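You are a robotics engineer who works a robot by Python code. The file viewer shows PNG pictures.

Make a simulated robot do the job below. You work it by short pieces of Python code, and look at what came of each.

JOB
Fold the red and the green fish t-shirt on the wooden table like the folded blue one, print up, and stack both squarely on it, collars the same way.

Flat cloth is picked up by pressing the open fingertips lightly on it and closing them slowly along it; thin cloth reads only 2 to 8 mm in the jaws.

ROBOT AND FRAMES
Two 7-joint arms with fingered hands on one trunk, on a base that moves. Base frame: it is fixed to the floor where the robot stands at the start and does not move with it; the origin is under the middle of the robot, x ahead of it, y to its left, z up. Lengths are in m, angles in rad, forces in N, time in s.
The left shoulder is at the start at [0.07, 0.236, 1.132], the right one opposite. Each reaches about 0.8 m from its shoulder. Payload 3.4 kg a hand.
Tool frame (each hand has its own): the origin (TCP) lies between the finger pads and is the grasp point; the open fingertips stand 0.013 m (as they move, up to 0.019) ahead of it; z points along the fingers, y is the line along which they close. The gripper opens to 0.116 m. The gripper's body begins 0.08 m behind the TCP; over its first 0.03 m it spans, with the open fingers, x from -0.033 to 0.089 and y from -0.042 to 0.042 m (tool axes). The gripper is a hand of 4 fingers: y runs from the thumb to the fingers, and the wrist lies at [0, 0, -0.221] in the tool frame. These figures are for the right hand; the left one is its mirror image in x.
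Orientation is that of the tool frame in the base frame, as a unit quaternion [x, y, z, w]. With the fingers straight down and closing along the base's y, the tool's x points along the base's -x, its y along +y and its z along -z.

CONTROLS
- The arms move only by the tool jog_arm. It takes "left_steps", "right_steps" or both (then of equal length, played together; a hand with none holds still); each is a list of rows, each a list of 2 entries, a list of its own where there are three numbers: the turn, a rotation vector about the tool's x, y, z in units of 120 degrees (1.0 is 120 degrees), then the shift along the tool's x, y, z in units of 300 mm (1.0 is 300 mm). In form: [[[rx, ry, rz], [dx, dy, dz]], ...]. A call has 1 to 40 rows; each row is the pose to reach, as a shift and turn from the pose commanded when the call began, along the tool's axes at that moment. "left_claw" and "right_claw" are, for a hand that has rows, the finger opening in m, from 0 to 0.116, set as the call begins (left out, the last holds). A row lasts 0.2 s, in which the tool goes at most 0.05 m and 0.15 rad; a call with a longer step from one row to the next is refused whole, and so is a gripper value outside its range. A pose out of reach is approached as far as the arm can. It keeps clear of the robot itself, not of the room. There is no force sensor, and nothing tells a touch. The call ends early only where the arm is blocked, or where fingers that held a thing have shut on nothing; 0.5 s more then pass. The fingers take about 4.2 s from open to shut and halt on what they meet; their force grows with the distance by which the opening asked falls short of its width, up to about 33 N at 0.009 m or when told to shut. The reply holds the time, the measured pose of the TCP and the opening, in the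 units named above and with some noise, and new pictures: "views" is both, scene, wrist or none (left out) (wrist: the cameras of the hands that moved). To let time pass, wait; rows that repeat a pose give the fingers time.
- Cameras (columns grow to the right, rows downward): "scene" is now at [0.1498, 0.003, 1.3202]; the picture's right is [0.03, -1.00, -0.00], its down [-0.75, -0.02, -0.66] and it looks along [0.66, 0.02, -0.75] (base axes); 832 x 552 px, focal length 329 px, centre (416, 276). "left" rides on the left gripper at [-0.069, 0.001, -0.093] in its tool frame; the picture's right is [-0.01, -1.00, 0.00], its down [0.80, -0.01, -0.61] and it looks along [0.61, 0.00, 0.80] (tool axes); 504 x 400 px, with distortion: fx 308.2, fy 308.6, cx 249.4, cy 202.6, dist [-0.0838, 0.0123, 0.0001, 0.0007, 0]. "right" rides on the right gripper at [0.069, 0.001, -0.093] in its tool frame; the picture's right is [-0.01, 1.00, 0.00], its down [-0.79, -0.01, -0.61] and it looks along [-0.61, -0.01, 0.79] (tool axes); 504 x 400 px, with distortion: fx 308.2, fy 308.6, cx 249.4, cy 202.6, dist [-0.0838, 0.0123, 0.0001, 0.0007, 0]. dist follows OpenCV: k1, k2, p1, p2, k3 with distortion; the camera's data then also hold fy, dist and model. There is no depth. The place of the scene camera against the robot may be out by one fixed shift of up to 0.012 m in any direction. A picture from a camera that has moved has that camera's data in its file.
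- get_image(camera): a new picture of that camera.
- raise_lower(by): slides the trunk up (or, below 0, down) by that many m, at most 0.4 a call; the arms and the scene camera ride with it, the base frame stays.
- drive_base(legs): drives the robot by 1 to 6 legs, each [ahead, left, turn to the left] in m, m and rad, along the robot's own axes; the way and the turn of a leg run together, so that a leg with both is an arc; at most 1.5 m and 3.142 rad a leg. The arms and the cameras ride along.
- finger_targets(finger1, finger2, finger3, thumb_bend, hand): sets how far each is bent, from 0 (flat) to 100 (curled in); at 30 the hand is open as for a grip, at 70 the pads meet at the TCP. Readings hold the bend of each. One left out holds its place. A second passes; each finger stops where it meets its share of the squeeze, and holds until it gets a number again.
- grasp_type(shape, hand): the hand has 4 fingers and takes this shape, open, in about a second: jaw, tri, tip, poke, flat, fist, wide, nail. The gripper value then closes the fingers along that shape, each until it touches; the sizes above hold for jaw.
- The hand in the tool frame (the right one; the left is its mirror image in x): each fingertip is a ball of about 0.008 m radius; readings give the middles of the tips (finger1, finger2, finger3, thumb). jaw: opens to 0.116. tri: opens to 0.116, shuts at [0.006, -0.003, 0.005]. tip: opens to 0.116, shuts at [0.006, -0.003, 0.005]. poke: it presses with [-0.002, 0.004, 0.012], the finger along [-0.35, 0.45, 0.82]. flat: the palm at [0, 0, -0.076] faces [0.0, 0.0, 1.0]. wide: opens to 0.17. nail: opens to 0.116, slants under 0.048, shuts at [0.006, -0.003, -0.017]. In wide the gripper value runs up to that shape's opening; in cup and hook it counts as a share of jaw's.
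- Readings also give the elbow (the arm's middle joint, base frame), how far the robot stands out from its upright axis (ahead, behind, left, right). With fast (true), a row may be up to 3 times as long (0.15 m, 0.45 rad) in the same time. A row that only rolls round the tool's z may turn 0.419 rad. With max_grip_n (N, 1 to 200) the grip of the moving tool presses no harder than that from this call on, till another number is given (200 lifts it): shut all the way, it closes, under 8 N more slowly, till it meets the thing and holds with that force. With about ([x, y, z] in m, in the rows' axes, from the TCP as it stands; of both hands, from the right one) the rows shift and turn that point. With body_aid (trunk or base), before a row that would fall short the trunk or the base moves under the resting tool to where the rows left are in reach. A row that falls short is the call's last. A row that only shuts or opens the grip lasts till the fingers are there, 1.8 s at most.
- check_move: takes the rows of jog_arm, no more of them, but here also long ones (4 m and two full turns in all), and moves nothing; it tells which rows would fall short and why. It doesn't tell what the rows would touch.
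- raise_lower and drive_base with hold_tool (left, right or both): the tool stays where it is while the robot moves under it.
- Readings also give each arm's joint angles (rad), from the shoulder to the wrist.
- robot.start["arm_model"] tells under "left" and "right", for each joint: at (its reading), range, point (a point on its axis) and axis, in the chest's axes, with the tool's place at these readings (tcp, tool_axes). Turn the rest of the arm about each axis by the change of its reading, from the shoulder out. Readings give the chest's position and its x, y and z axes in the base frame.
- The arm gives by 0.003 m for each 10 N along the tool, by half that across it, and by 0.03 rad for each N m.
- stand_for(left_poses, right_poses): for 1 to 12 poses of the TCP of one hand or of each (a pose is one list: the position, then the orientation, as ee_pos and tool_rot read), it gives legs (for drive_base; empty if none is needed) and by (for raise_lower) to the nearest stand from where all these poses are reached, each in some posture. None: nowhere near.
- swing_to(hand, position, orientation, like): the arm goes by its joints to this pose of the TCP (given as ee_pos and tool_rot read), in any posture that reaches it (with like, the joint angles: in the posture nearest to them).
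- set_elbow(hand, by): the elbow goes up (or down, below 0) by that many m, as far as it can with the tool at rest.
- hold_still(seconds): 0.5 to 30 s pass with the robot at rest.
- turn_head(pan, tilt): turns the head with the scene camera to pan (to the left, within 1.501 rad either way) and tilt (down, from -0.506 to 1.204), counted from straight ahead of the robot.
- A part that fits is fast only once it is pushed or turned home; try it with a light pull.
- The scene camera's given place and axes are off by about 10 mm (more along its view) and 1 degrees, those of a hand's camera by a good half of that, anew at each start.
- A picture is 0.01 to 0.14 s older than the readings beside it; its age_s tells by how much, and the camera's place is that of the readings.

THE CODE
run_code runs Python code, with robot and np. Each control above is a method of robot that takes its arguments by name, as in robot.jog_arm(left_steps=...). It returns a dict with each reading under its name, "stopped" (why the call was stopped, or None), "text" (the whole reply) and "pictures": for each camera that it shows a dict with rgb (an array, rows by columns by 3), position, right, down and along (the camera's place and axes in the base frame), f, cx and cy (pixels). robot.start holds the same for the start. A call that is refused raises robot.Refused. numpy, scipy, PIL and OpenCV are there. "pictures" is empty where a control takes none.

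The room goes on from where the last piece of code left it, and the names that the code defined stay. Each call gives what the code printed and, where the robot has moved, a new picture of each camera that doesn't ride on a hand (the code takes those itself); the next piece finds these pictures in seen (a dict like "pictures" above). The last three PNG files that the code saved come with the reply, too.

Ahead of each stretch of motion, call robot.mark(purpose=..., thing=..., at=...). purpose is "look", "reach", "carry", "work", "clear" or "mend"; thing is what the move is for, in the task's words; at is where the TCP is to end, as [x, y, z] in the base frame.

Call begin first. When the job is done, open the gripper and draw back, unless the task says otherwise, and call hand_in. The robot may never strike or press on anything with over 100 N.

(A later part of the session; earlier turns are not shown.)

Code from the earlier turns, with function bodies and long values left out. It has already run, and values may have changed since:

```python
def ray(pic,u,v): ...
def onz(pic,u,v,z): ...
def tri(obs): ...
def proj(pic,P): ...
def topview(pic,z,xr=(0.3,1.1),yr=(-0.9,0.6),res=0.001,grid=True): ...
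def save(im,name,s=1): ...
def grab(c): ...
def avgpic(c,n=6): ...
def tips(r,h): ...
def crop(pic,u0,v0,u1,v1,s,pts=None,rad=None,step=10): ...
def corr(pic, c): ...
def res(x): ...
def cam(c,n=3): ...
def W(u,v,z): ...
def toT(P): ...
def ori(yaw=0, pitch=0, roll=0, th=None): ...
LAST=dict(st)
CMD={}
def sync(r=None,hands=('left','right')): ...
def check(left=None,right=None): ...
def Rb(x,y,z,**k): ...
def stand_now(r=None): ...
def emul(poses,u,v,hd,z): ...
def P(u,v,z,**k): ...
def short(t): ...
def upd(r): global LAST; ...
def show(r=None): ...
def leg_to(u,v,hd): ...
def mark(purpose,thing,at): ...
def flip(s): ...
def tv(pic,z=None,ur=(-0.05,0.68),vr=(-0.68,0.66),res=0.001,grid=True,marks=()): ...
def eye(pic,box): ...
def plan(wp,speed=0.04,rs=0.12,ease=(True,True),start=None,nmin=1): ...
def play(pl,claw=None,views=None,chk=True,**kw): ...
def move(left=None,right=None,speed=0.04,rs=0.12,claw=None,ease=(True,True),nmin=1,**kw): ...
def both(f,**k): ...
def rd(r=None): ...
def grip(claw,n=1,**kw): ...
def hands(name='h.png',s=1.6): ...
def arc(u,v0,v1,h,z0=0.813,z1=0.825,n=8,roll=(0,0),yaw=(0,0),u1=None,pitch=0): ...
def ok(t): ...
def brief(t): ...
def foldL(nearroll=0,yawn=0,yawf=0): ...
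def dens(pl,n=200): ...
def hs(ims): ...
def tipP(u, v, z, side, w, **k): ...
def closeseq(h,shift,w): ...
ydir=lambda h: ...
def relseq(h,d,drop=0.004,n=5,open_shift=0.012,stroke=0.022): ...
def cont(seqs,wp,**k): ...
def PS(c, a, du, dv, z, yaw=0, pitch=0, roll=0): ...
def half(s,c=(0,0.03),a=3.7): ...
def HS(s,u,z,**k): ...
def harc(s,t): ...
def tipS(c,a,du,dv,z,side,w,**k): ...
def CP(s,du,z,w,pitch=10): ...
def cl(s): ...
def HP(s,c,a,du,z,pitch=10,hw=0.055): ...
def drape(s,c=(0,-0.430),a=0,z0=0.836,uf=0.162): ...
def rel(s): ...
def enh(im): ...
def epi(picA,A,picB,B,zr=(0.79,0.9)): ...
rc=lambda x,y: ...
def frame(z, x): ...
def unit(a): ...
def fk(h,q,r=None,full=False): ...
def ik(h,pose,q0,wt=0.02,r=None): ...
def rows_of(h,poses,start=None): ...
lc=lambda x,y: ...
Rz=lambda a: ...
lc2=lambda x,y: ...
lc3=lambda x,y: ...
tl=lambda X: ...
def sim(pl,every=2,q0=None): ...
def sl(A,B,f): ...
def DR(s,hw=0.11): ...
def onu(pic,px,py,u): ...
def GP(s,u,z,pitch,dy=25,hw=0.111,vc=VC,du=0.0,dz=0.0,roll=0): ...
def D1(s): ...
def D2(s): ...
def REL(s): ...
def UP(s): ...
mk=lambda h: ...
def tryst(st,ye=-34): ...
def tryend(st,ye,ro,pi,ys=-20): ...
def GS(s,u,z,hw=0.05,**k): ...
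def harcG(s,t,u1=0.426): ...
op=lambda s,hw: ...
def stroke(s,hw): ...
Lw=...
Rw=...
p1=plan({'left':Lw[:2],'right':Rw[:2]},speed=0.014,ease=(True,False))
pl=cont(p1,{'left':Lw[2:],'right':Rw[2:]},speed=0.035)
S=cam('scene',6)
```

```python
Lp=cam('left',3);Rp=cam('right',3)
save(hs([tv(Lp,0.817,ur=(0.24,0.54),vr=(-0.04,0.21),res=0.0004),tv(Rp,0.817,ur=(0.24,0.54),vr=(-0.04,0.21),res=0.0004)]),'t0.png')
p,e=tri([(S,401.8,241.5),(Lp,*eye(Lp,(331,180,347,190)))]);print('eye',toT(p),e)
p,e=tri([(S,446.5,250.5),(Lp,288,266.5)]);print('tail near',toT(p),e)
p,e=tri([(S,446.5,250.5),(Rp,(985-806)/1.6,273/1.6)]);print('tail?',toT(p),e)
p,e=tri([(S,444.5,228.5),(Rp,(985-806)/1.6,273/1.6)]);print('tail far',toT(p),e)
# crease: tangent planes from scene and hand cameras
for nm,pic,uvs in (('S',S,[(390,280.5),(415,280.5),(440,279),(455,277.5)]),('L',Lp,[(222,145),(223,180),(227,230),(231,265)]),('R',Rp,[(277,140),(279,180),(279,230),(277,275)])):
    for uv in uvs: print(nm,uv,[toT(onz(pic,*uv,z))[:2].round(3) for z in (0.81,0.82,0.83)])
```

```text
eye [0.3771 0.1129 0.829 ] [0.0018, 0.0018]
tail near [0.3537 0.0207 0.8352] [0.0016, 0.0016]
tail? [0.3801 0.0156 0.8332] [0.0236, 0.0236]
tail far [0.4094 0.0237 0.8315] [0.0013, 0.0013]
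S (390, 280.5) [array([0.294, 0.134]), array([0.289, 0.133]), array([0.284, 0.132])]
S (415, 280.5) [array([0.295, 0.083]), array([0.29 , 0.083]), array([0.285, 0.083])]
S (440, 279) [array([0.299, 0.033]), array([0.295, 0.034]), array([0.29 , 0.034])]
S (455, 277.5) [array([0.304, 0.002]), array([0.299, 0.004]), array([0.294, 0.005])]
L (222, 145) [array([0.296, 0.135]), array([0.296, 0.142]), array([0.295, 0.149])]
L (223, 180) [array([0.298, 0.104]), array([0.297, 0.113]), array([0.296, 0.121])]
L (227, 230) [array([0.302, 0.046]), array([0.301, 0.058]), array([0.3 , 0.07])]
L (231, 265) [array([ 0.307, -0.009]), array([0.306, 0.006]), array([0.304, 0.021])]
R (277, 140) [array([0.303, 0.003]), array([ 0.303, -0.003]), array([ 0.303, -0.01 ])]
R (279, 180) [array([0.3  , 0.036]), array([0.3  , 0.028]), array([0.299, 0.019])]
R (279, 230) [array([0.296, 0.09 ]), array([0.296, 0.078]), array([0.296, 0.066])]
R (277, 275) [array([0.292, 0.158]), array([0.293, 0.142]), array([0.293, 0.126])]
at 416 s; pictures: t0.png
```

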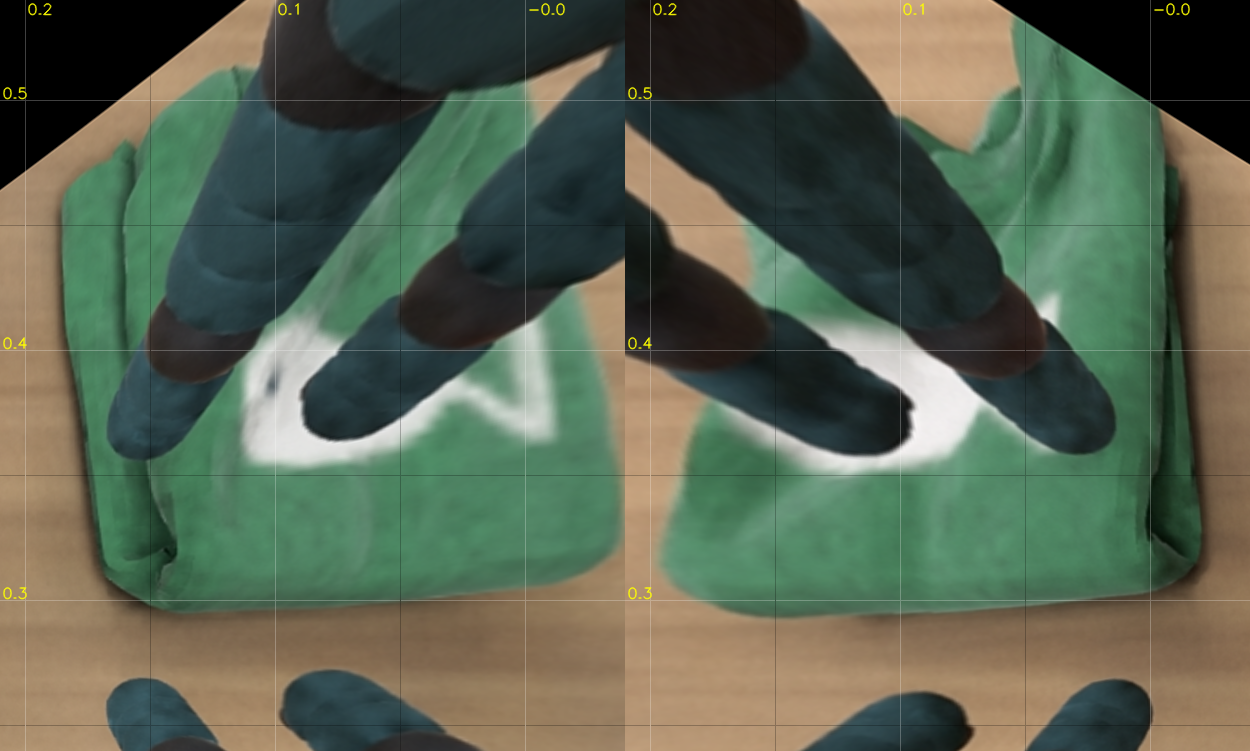

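```python
C_=(0.290,0.072);A_=3.5
def CP(s,du,z,w,pitch=10): return tipS(C_,A_,du,s*0.051,z+0.0027,1,w,yaw=90,roll=-s*8,pitch=pitch)
print([toT(CP(s,-0.005,0.8085,0.042)[0]) for s in (1,-1)])
mark('reach','green t-shirt folded edge',CP(1,-0.005,0.8085,0.042)[0])
r=both(lambda s:[tipS(C_,A_,-0.014,s*0.066,0.868,1,0.042,yaw=90,roll=-s*8,pitch=9),CP(s,-0.014,0.84,0.042),CP(s,-0.007,0.821,0.042),CP(s,-0.005,0.8085,0.042)],speed=0.02,claw={'left':0.042,'right':0.042});rd()
Lp,Rp=hands()
```

```text
[array([0.3095, 0.1257, 0.8211]), array([0.3158, 0.0211, 0.8211])]
left cmd z 0.8211 err [-0.0005 -0.      0.0008] rot [-0.002 -0.003  0.   ] w 0.0416 bend [56.0, 56.0, 56.0, 55.0] tipz [0.8095 0.8153 0.8252 0.8192]
right cmd z 0.8211 err [-0.0011  0.0005  0.0012] rot [-0.     0.006  0.002] w 0.0416 bend [56.0, 56.0, 56.0, 56.0] tipz [0.8096 0.815  0.825  0.8202]
at 419 s; pictures: scene, h.png
```

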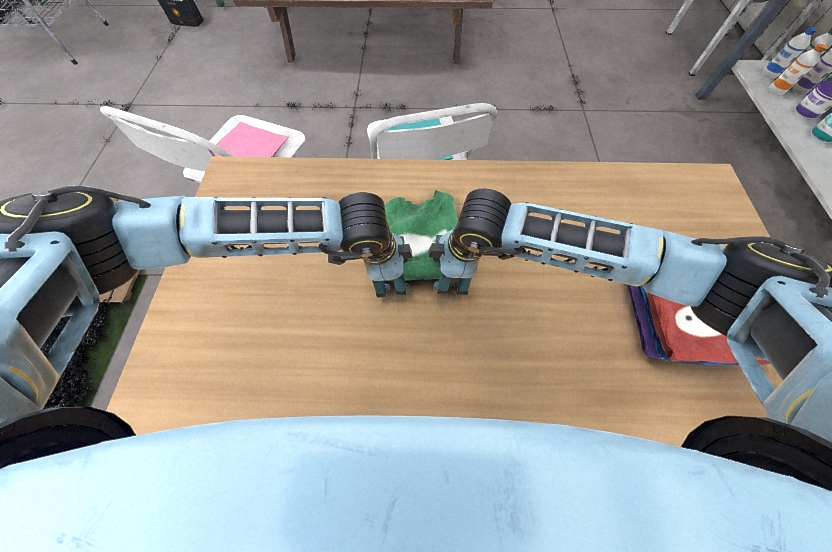

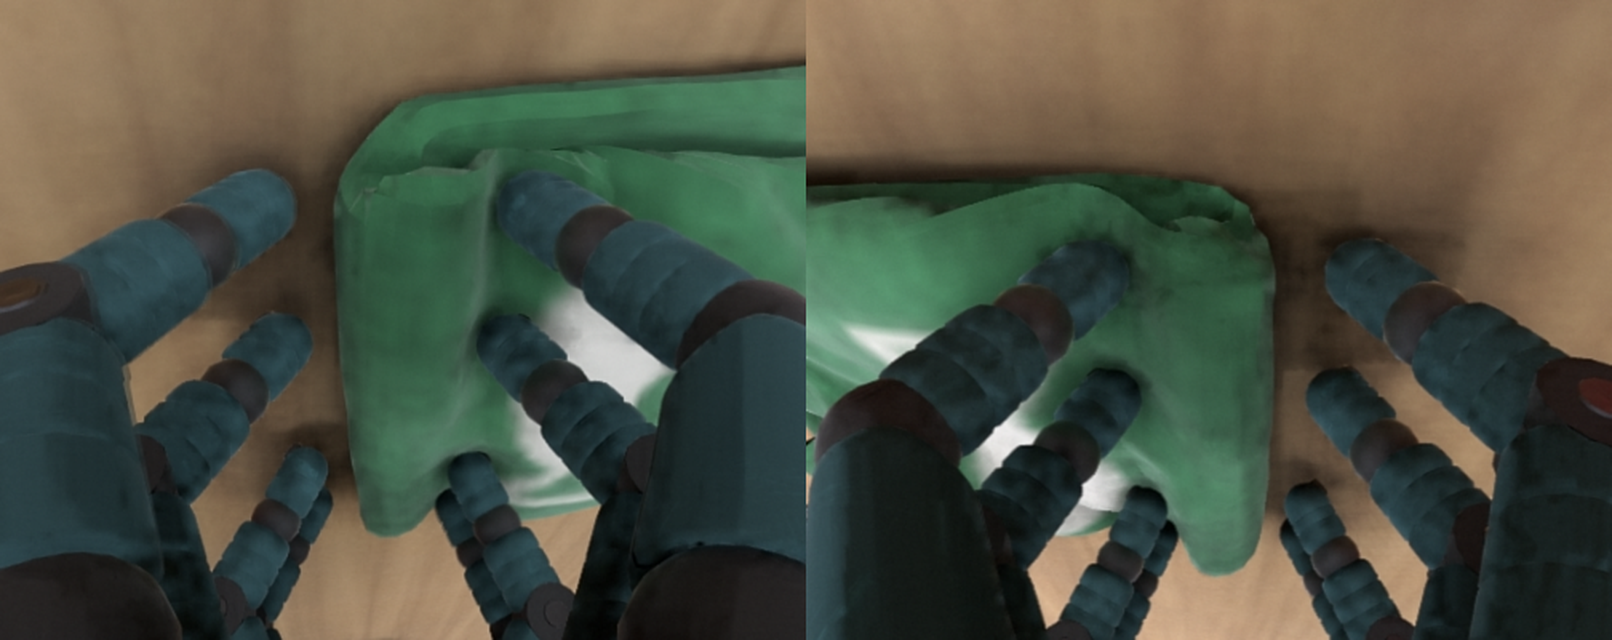

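```python
def cl(s):
    return [CP(s,-0.005+0.035*min(1,i/7),0.8085,0.042-0.034*min(1,i/7)) for i in range(1,9)]
r=play({'left':cl(1),'right':cl(-1)},claw={'left':0.0,'right':0.0});rd()
Lp,Rp=hands('h0.png');print(toT(CMD['left'][0]),toT(CMD['right'][0]))
```

```text
left cmd z 0.8181 err [-0.0006 -0.      0.0025] rot [-0.    -0.001 -0.001] w 0.0062 bend [68.0, 68.0, 70.0, 68.0] tipz [0.8106 0.8169 0.8191 0.8162]
right cmd z 0.8181 err [-0.0009  0.0001  0.0024] rot [0.001 0.005 0.002] w 0.0013 bend [69.0, 69.0, 69.0, 68.0] tipz [0.8117 0.8163 0.8197 0.8154]
[0.3277 0.1264 0.8181] [0.334  0.0226 0.8181]
at 422 s; pictures: scene, h0.png
```

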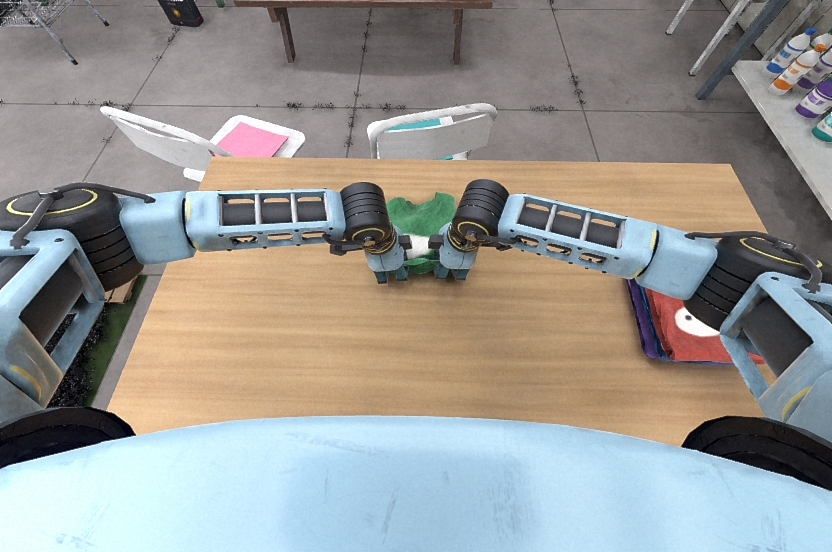

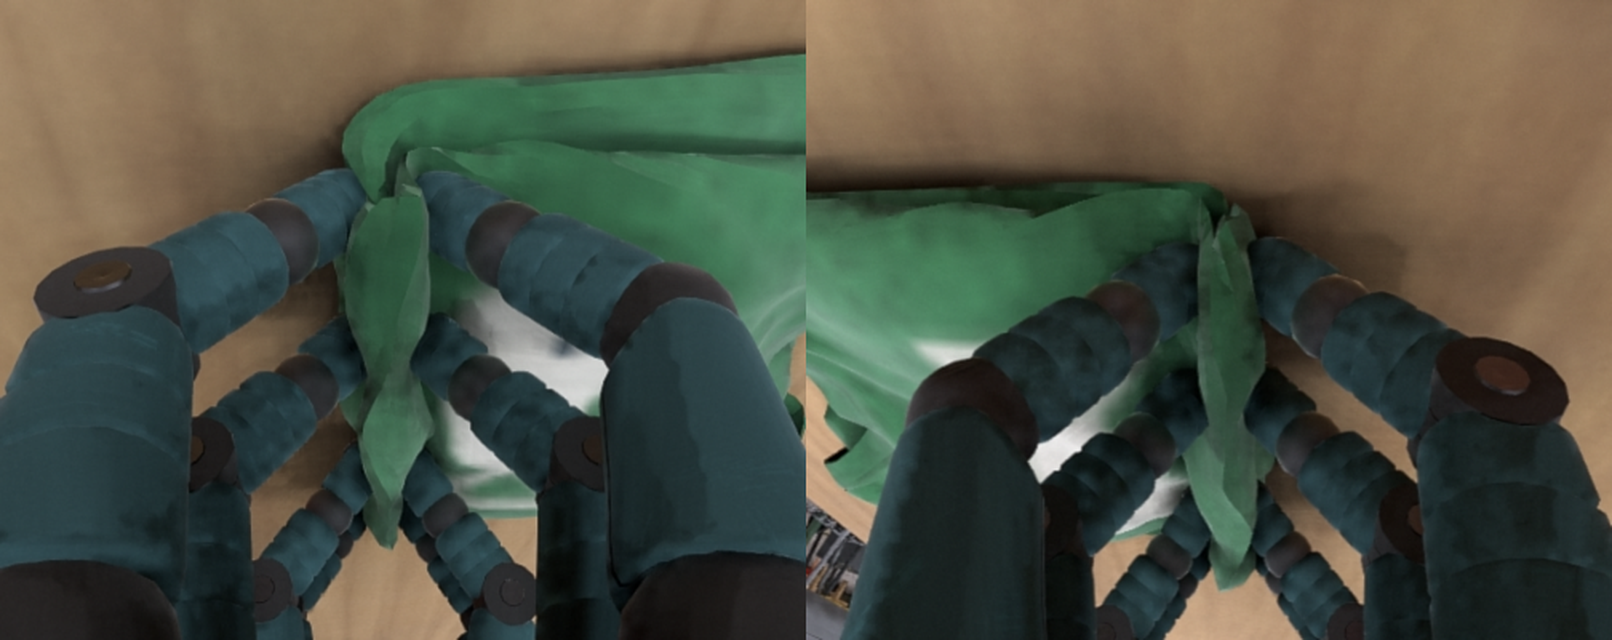

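```python
def HP(s,c,a,du,z,pitch=10,hw=0.053): return PS(c,a,du,s*hw,z,yaw=90,roll=-s*8,pitch=pitch)
cB=(0,-0.4305);st=(-0.19,-0.35,0);cz=LAST['chest position'][2]
top={s:emul([HP(s,cB,0,0.372,1.115,pitch=11)],*st,cz)[0] for s in (1,-1)}
print([toT(top[s][0]) for s in top])
def LIFT(s): return [HP(s,C_,A_,0.05,0.87,hw=0.0525),HP(s,C_,A_,0.095,0.965),HP(s,(C_[0],C_[1]-0.012),2.5,0.14,1.05),top[s]]
fut={s:emul(drape(s,cB,z0=0.864,uf=0.165)[1:],*st,cz) for s in (1,-1)}
pl=plan({'left':LIFT(1),'right':LIFT(-1)},speed=0.028)
t=check(pl['left']+fut[1],pl['right']+fut[-1]);print(brief(t));assert ok(t)
mark('carry','green t-shirt onto the stack',W(0.165,-0.378,0.892))
r=play(pl);rd()
S=cam('scene',3);save(crop(S,340,50,580,290,4),'a.png');Lp,Rp=hands()
```

```text
[array([0.4519, 0.0569, 1.115 ]), array([ 0.4533, -0.0491,  1.115 ])]
OK
left cmd z 1.1150 err [-0.0011  0.0003  0.0006] rot [-0.    -0.002  0.003] w 0.006 bend [68.0, 69.0, 70.0, 68.0] tipz [1.1056 1.1114 1.1143 1.1114]
right cmd z 1.1150 err [-0.0004  0.001   0.0011] rot [-0.003  0.001 -0.   ] w 0.0021 bend [69.0, 69.0, 70.0, 68.0] tipz [1.1071 1.1123 1.1159 1.1106]
at 426 s; pictures: scene, a.png, h.png
```

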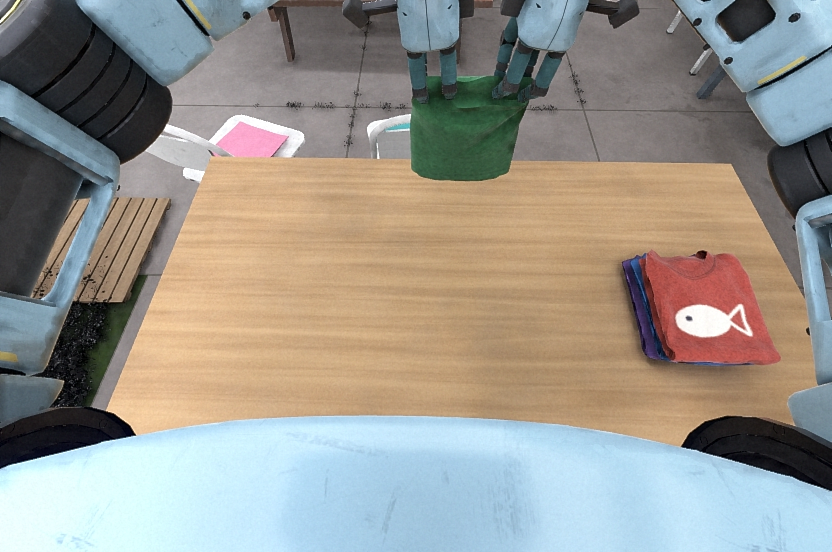

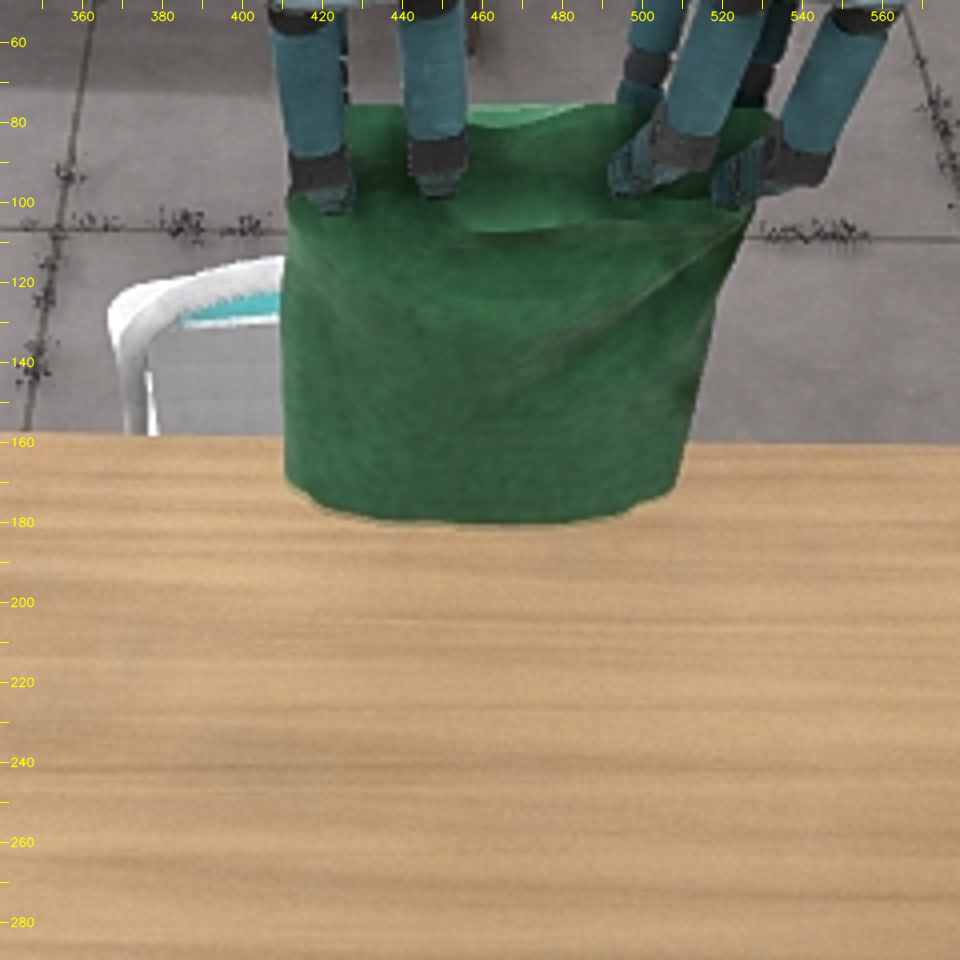

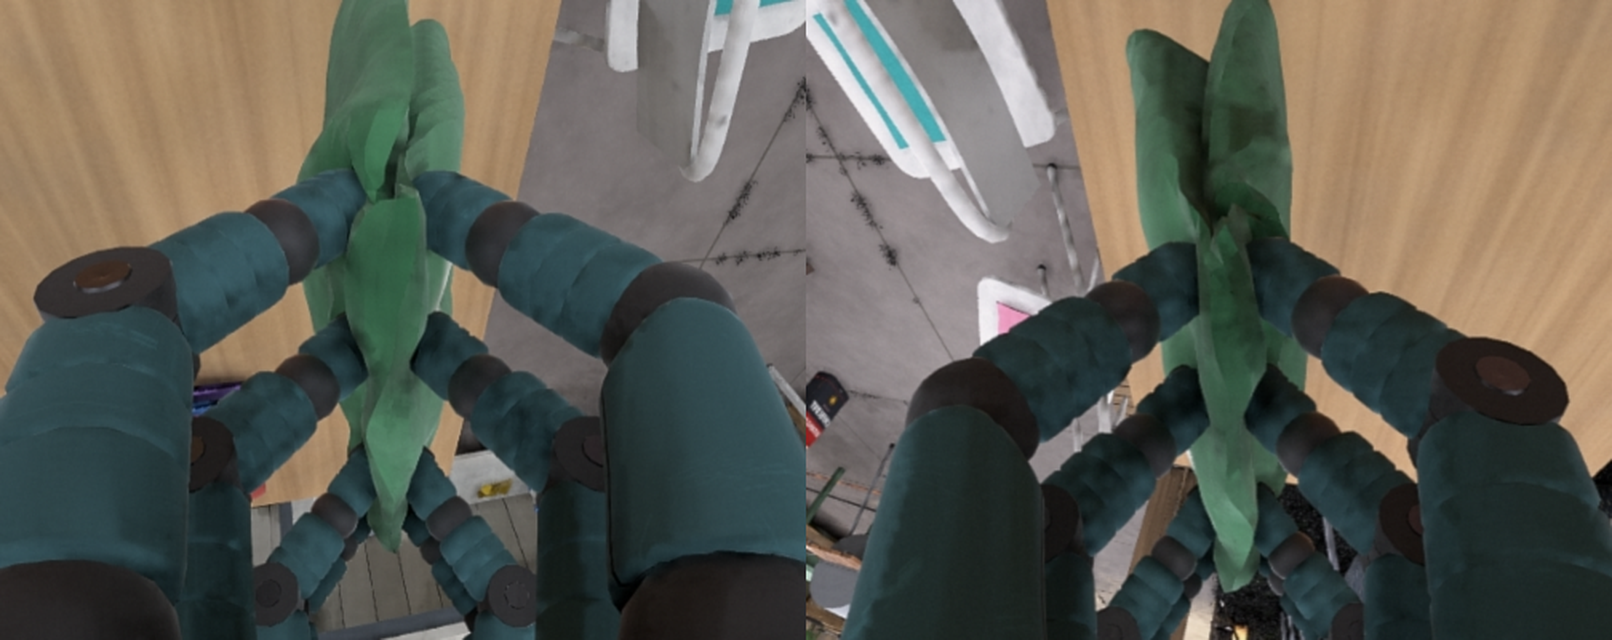

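```python
r=upd(robot.drive_base(legs=[leg_to(*st)]));sync();show()
S=cam('scene',4);save(tv(S,0.86,ur=(0.05,0.45),vr=(-0.62,-0.22),res=0.0004),'t0.png');Lp,Rp=hands()
for n,uv in dict(hemM=(460,181),L=(411,165),R=(509,168),topL=(412,100),topR=(530,90)).items(): print(n,onu(S,*uv,toT(CMD['left'][0])[0]-0.01))
```

```text
left T [ 0.3742 -0.3734  1.1158] err [0. 0. 0.] rot err 0.000 w 0.006 bend [68.0, 69.0, 70.0, 68.0] q [ 1.66  0.13 -1.36  1.17 -1.68  1.59  1.04]
right T [ 0.3751 -0.4792  1.1156] err [0. 0. 0.] rot err 0.000 w 0.0021 bend [69.0, 69.0, 70.0, 68.0] q [ 1.44  0.55 -1.07  1.49 -1.79  1.76  0.87]
t 429.5 stand [-0.1843 -0.3482  1.2331] hd 0.2
hemM [ 0.364 -0.427  0.938]
L [ 0.364 -0.337  0.976]
R [ 0.364 -0.51   0.971]
topL [ 0.364 -0.34   1.1  ]
topR [ 0.364 -0.502  1.117]
at 431 s; pictures: scene, t0.png, h.png
```

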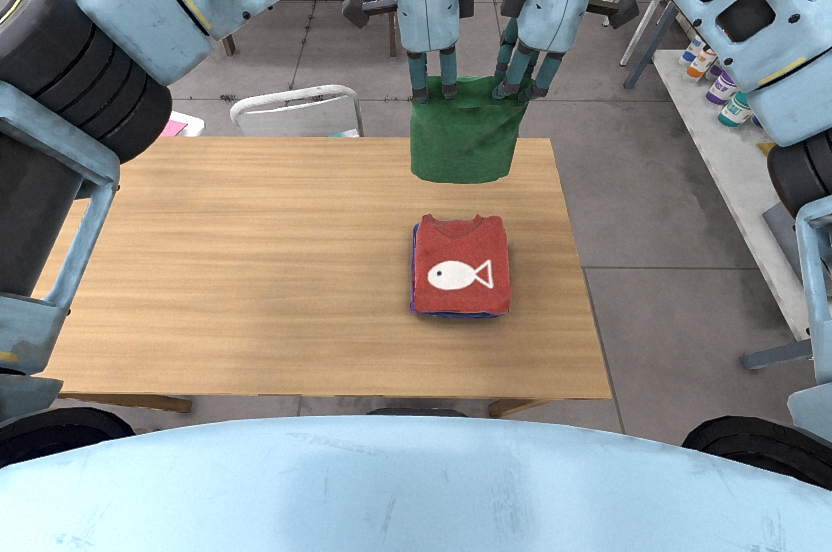

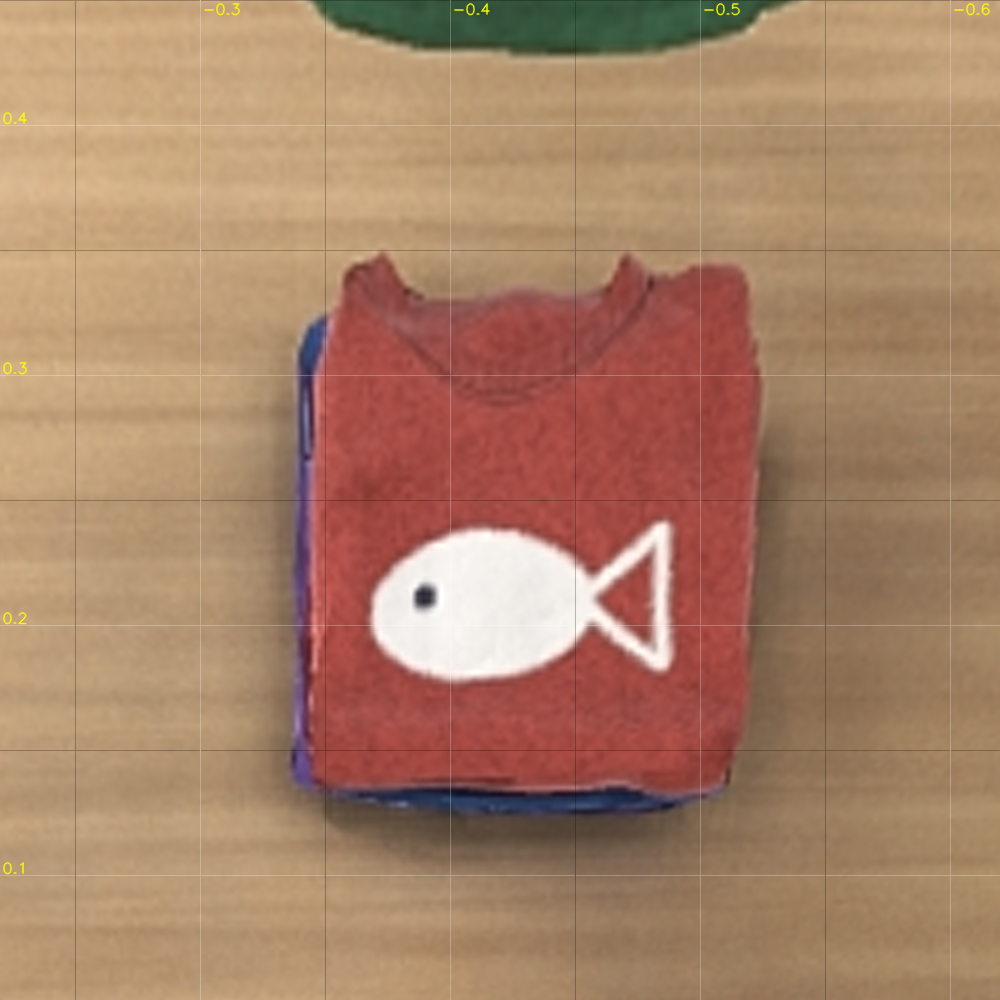

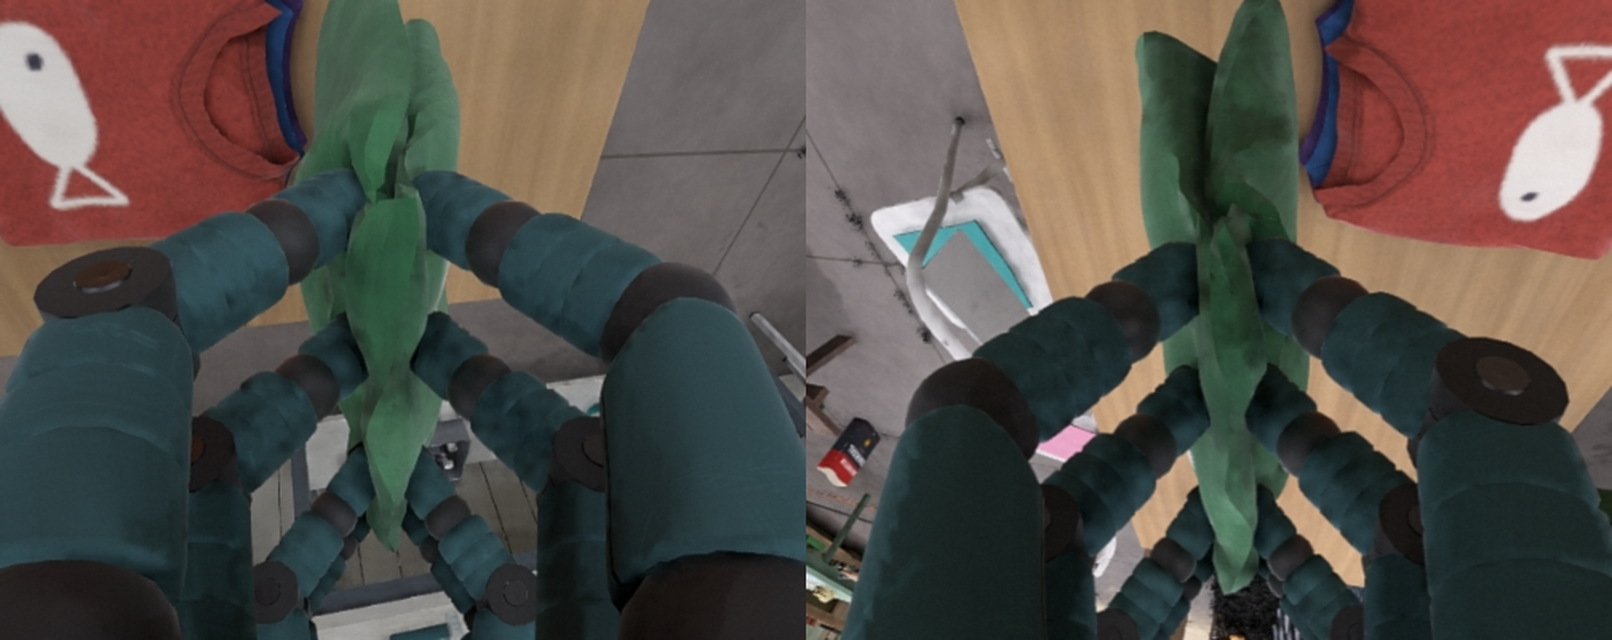

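```python
cB=(0,-0.4335);z0=0.861
def DG(s): return [HP(s,cB,0,0.368,z0+0.215,pitch=12),HP(s,cB,0,0.353,z0+0.186,pitch=13),HP(s,cB,0,0.318,z0+0.149,pitch=15),HP(s,cB,0,0.265,z0+0.104,pitch=17),HP(s,cB,0,0.205,z0+0.054,pitch=20),HP(s,cB,0,0.165,z0+0.031,pitch=20)]
t=check(DG(1),DG(-1));print(brief(t));assert ok(t)
r=both(lambda s:DG(s)[:4],speed=0.022);rd()
Lp,Rp=hands();S=cam('scene',4);save(crop(S,360,120,560,340,4),'a.png')
```

```text
OK
left cmd z 0.9650 err [-0.0006  0.0004 -0.0002] rot [-0.001  0.001  0.001] w 0.006 bend [68.0, 69.0, 69.0, 68.0] tipz [0.9549 0.9599 0.9646 0.9616]
right cmd z 0.9650 err [-0.0001  0.0011  0.0003] rot [-0.006 -0.    -0.001] w 0.0021 bend [69.0, 69.0, 70.0, 68.0] tipz [0.9556 0.9608 0.9661 0.9608]
at 435 s; pictures: scene, h.png, a.png
```

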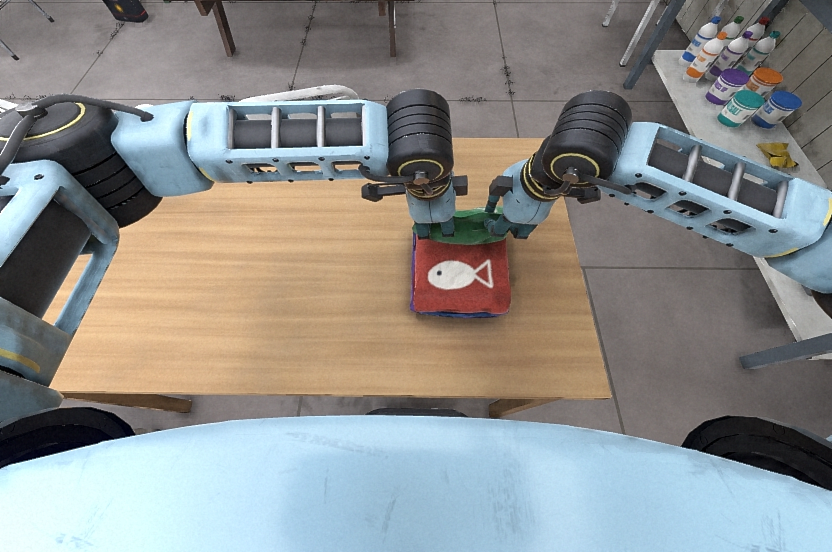

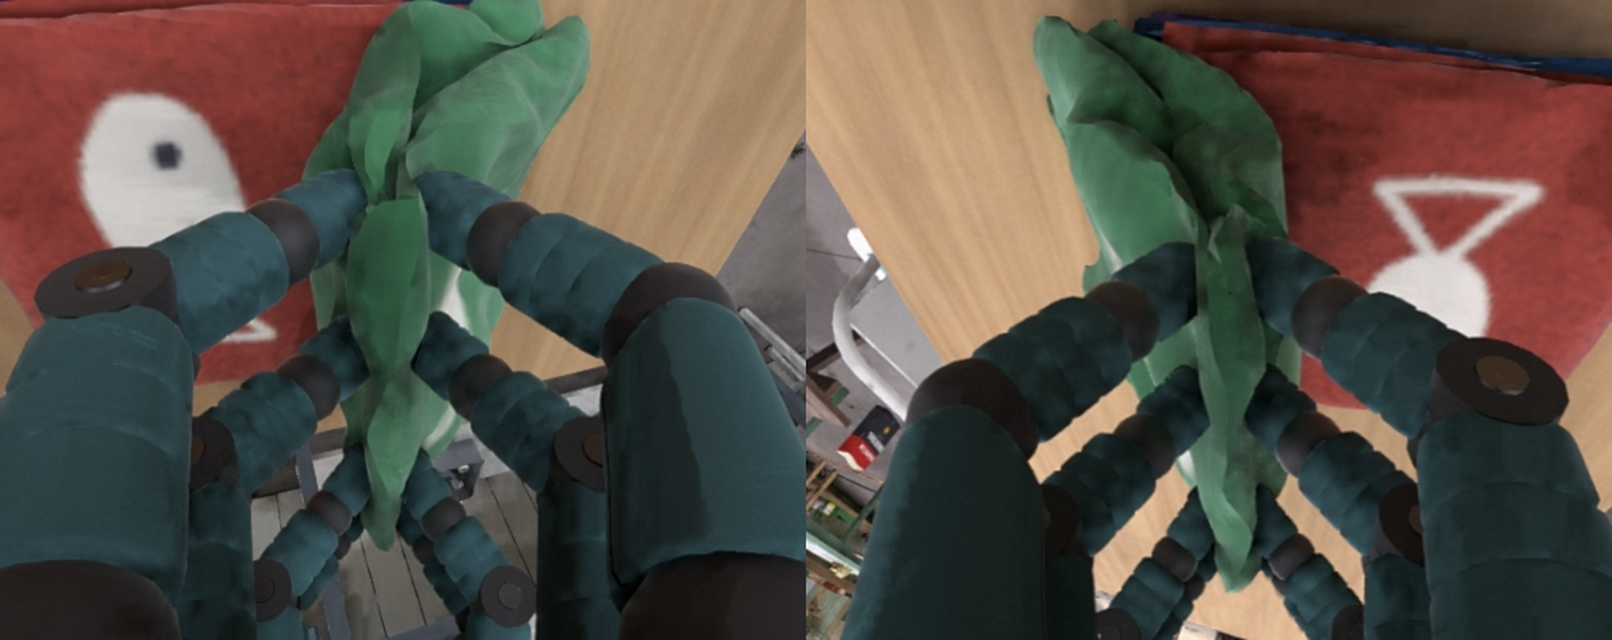

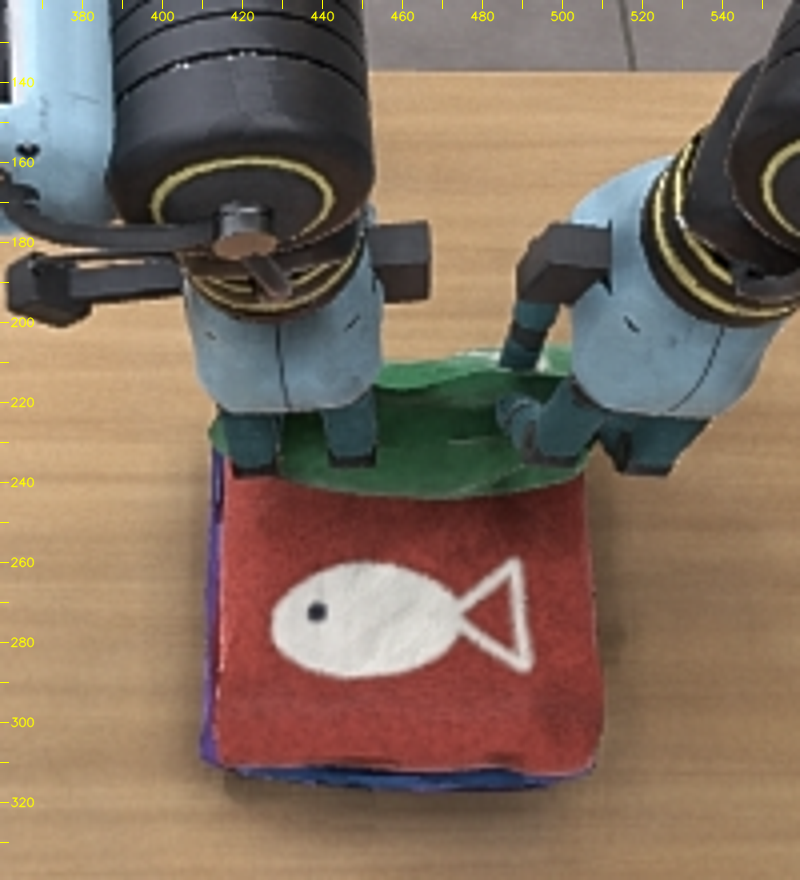

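```python
r=both(lambda s:DG(s)[4:],speed=0.02);rd()
Lp,Rp=hands();S=cam('scene',4);save(tv(S,0.885,ur=(0.05,0.45),vr=(-0.62,-0.22),res=0.0004),'t0.png')
```

```text
left cmd z 0.8920 err [-0.0002  0.0006  0.0003] rot [-0.003 -0.001 -0.003] w 0.006 bend [68.0, 69.0, 69.0, 68.0] tipz [0.882  0.8873 0.8926 0.8896]
right cmd z 0.8920 err [0.0004 0.001  0.    ] rot [-0.004 -0.002 -0.001] w 0.0021 bend [70.0, 69.0, 70.0, 68.0] tipz [0.8819 0.8872 0.8933 0.888 ]
at 444 s; pictures: scene, h.png, t0.png
```

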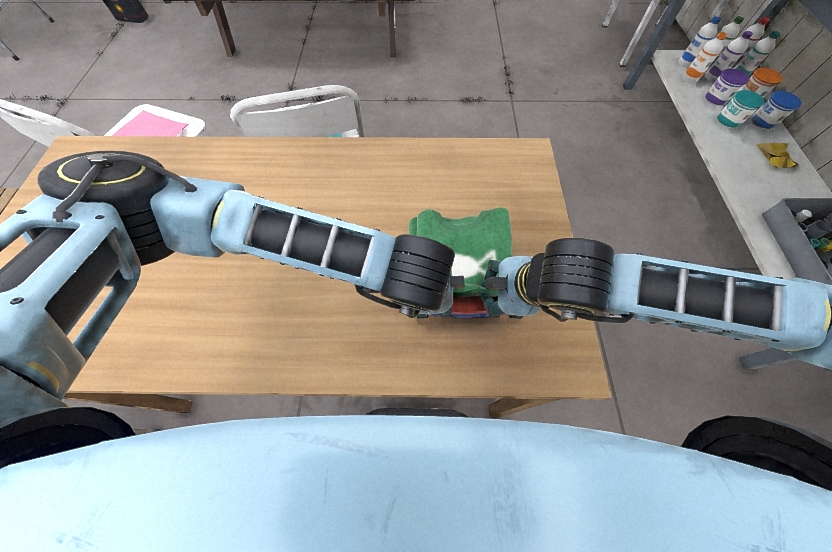

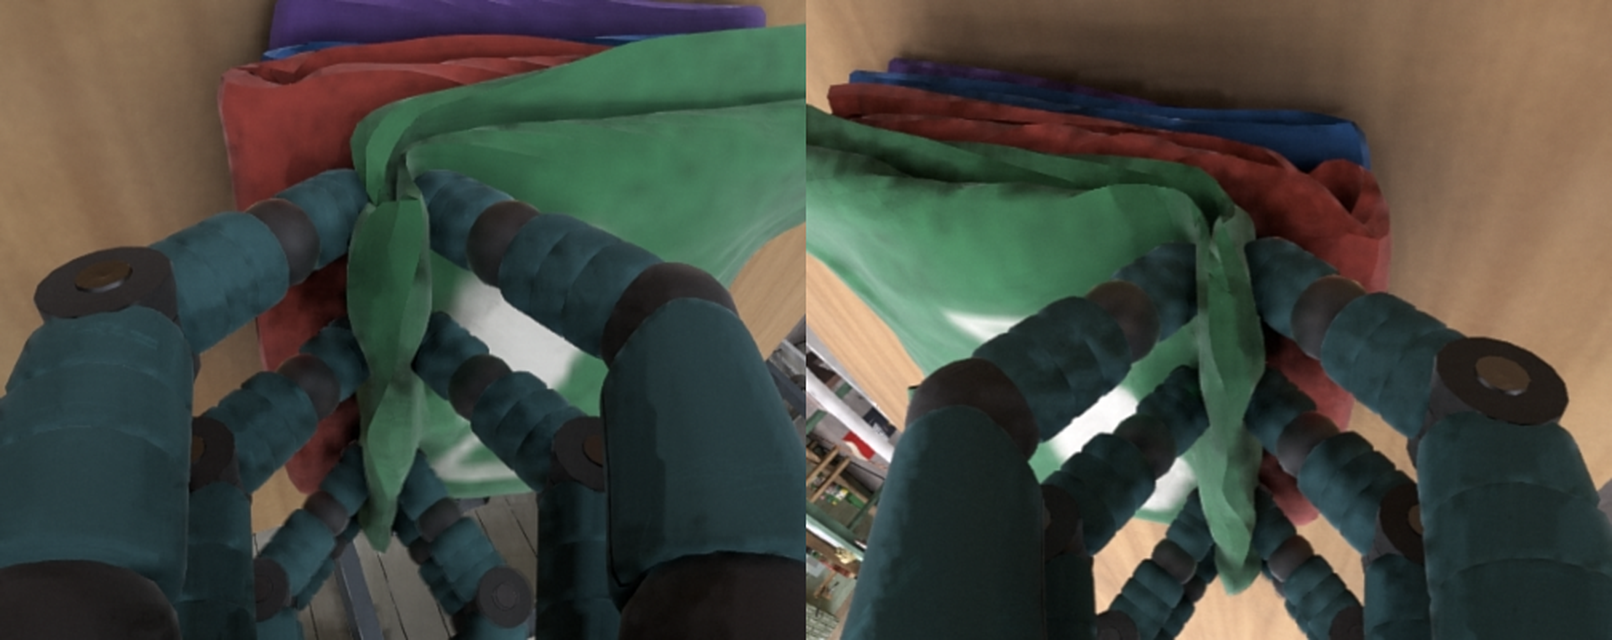

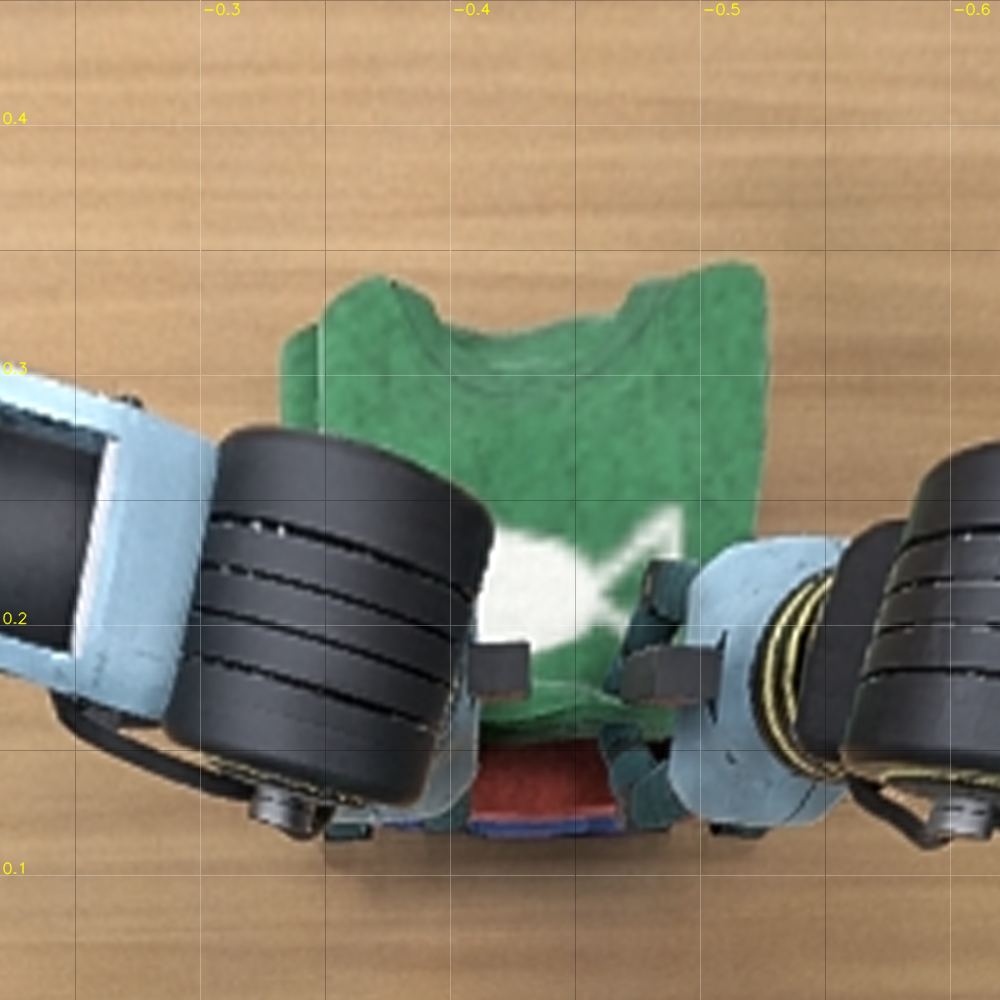

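```python
mark('clear','green t-shirt',W(0.24,-0.20,0.98))
def rel(s):
    return [HP(s,cB,0,0.165-0.0028*i,0.892+0.0004*i,pitch=20-0.7*i) for i in range(1,8)]+[HP(s,cB,0,0.138,0.902,pitch=13),HP(s,cB,0,0.134,0.918,pitch=9)]
pl=cont({'left':rel(1),'right':rel(-1)},{'left':[P(0.15,-0.35,0.95,yaw=88,roll=-8,pitch=0),P(0.22,-0.18,0.98,yaw=80,roll=-5,pitch=-3)],'right':[P(0.15,-0.52,0.95,yaw=88,roll=8,pitch=-4),P(0.21,-0.64,0.98,yaw=85,roll=5,pitch=-5)]})
r=play(pl,claw={'left':0.042,'right':0.042});rd()
Lp,Rp=hands();S=cam('scene',5);save(tv(S,0.885,ur=(0.05,0.45),vr=(-0.62,-0.22),res=0.0004),'t0.png')
```

```text
left cmd z 0.9800 err [-0.0006  0.0012 -0.0005] rot [ 0.     0.005 -0.001] w 0.0437 bend [55.0, 55.0, 55.0, 55.0] tipz [0.9749 0.9786 0.9765 0.9726]
right cmd z 0.9800 err [-0.0003  0.0008 -0.0002] rot [-0.004 -0.001 -0.   ] w 0.0413 bend [56.0, 56.0, 56.0, 56.0] tipz [0.977  0.9797 0.9736 0.9708]
at 449 s; pictures: scene, h.png, t0.png
```

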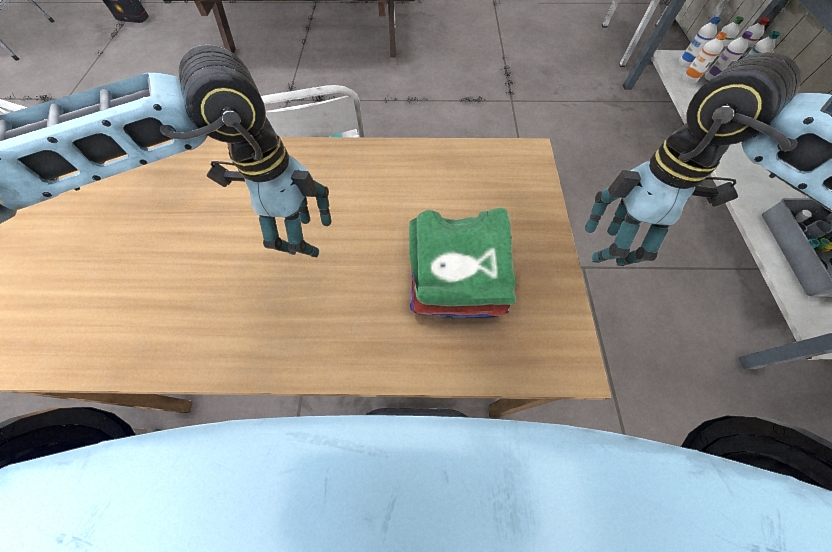

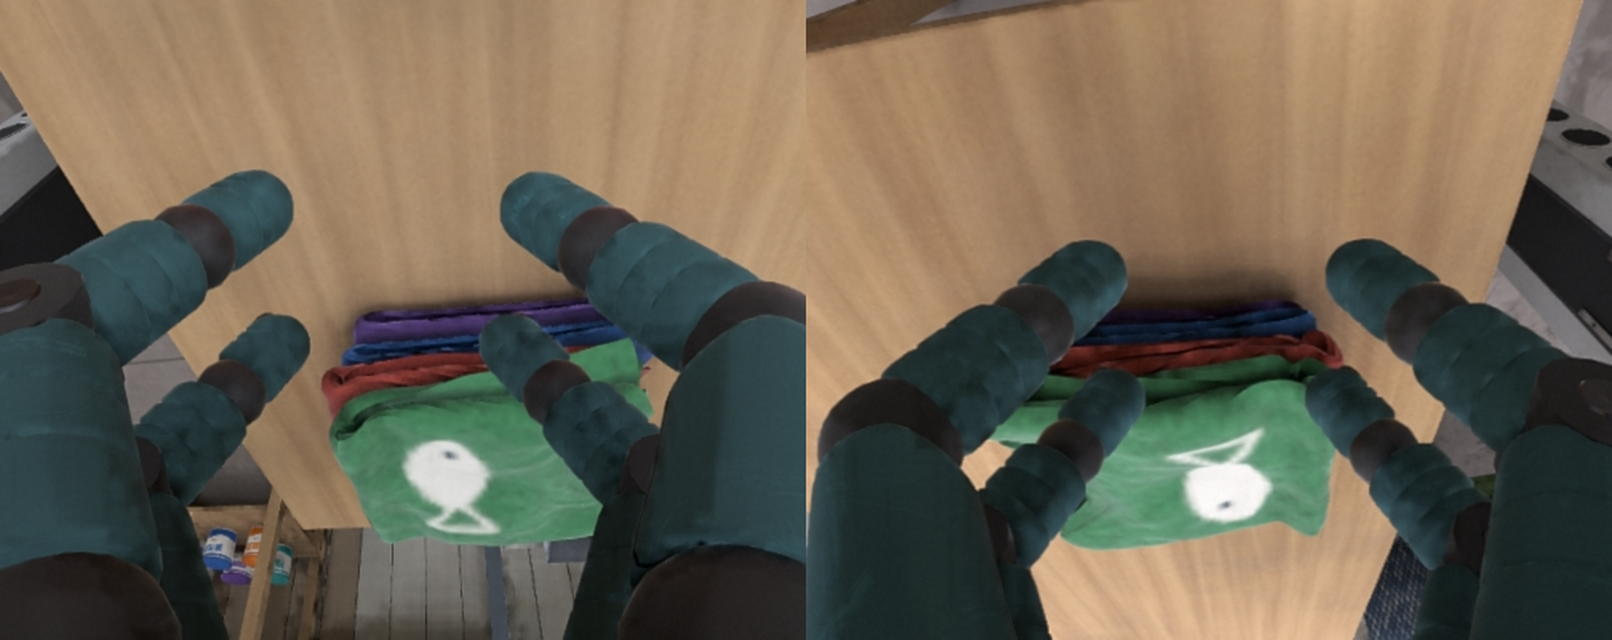

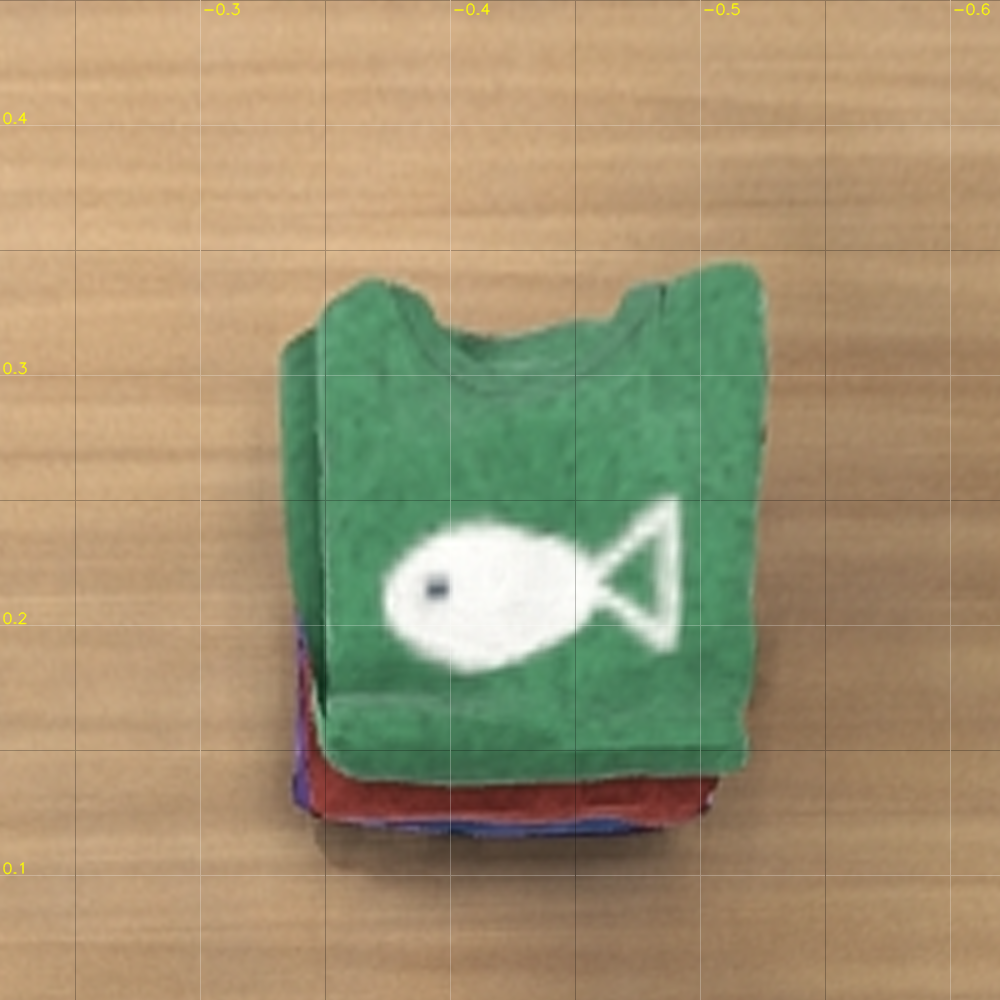

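```python
S=cam('scene',6);Lp=cam('left',4);Rp=cam('right',4)
eS=eye(S,(438,261,448,270));eL_=eye(Lp,(274,280,288,289));eR_=eye(Rp,(255,311,269,320))
p,e=tri([(S,*eS),(Lp,*eL_),(Rp,*eR_)]);print('eye',toT(p),e)
p,e=tri([(S,494.5,249),(Lp,311,331),(Rp,226,287)]);print('tail far',toT(p),e)
p,e=tri([(S,496.5,278),(Lp,267,327),(Rp,285,268)]);print('tail near',toT(p),e)
save(crop(S,390,195,535,335,7),'a.png')
save(hs([crop(Lp,185,175,425,350,4),crop(Rp,105,175,345,350,4)]),'b.png')
```

```text
eye [ 0.2153 -0.3949  0.8855] [0.0011, 0.001, 0.0002]
tail far [ 0.2427 -0.4863  0.9   ] [0.003, 0.0021, 0.0025]
tail near [ 0.1883 -0.4878  0.8905] [0.0017, 0.0015, 0.0013]
at 449 s; pictures: a.png, b.png
```

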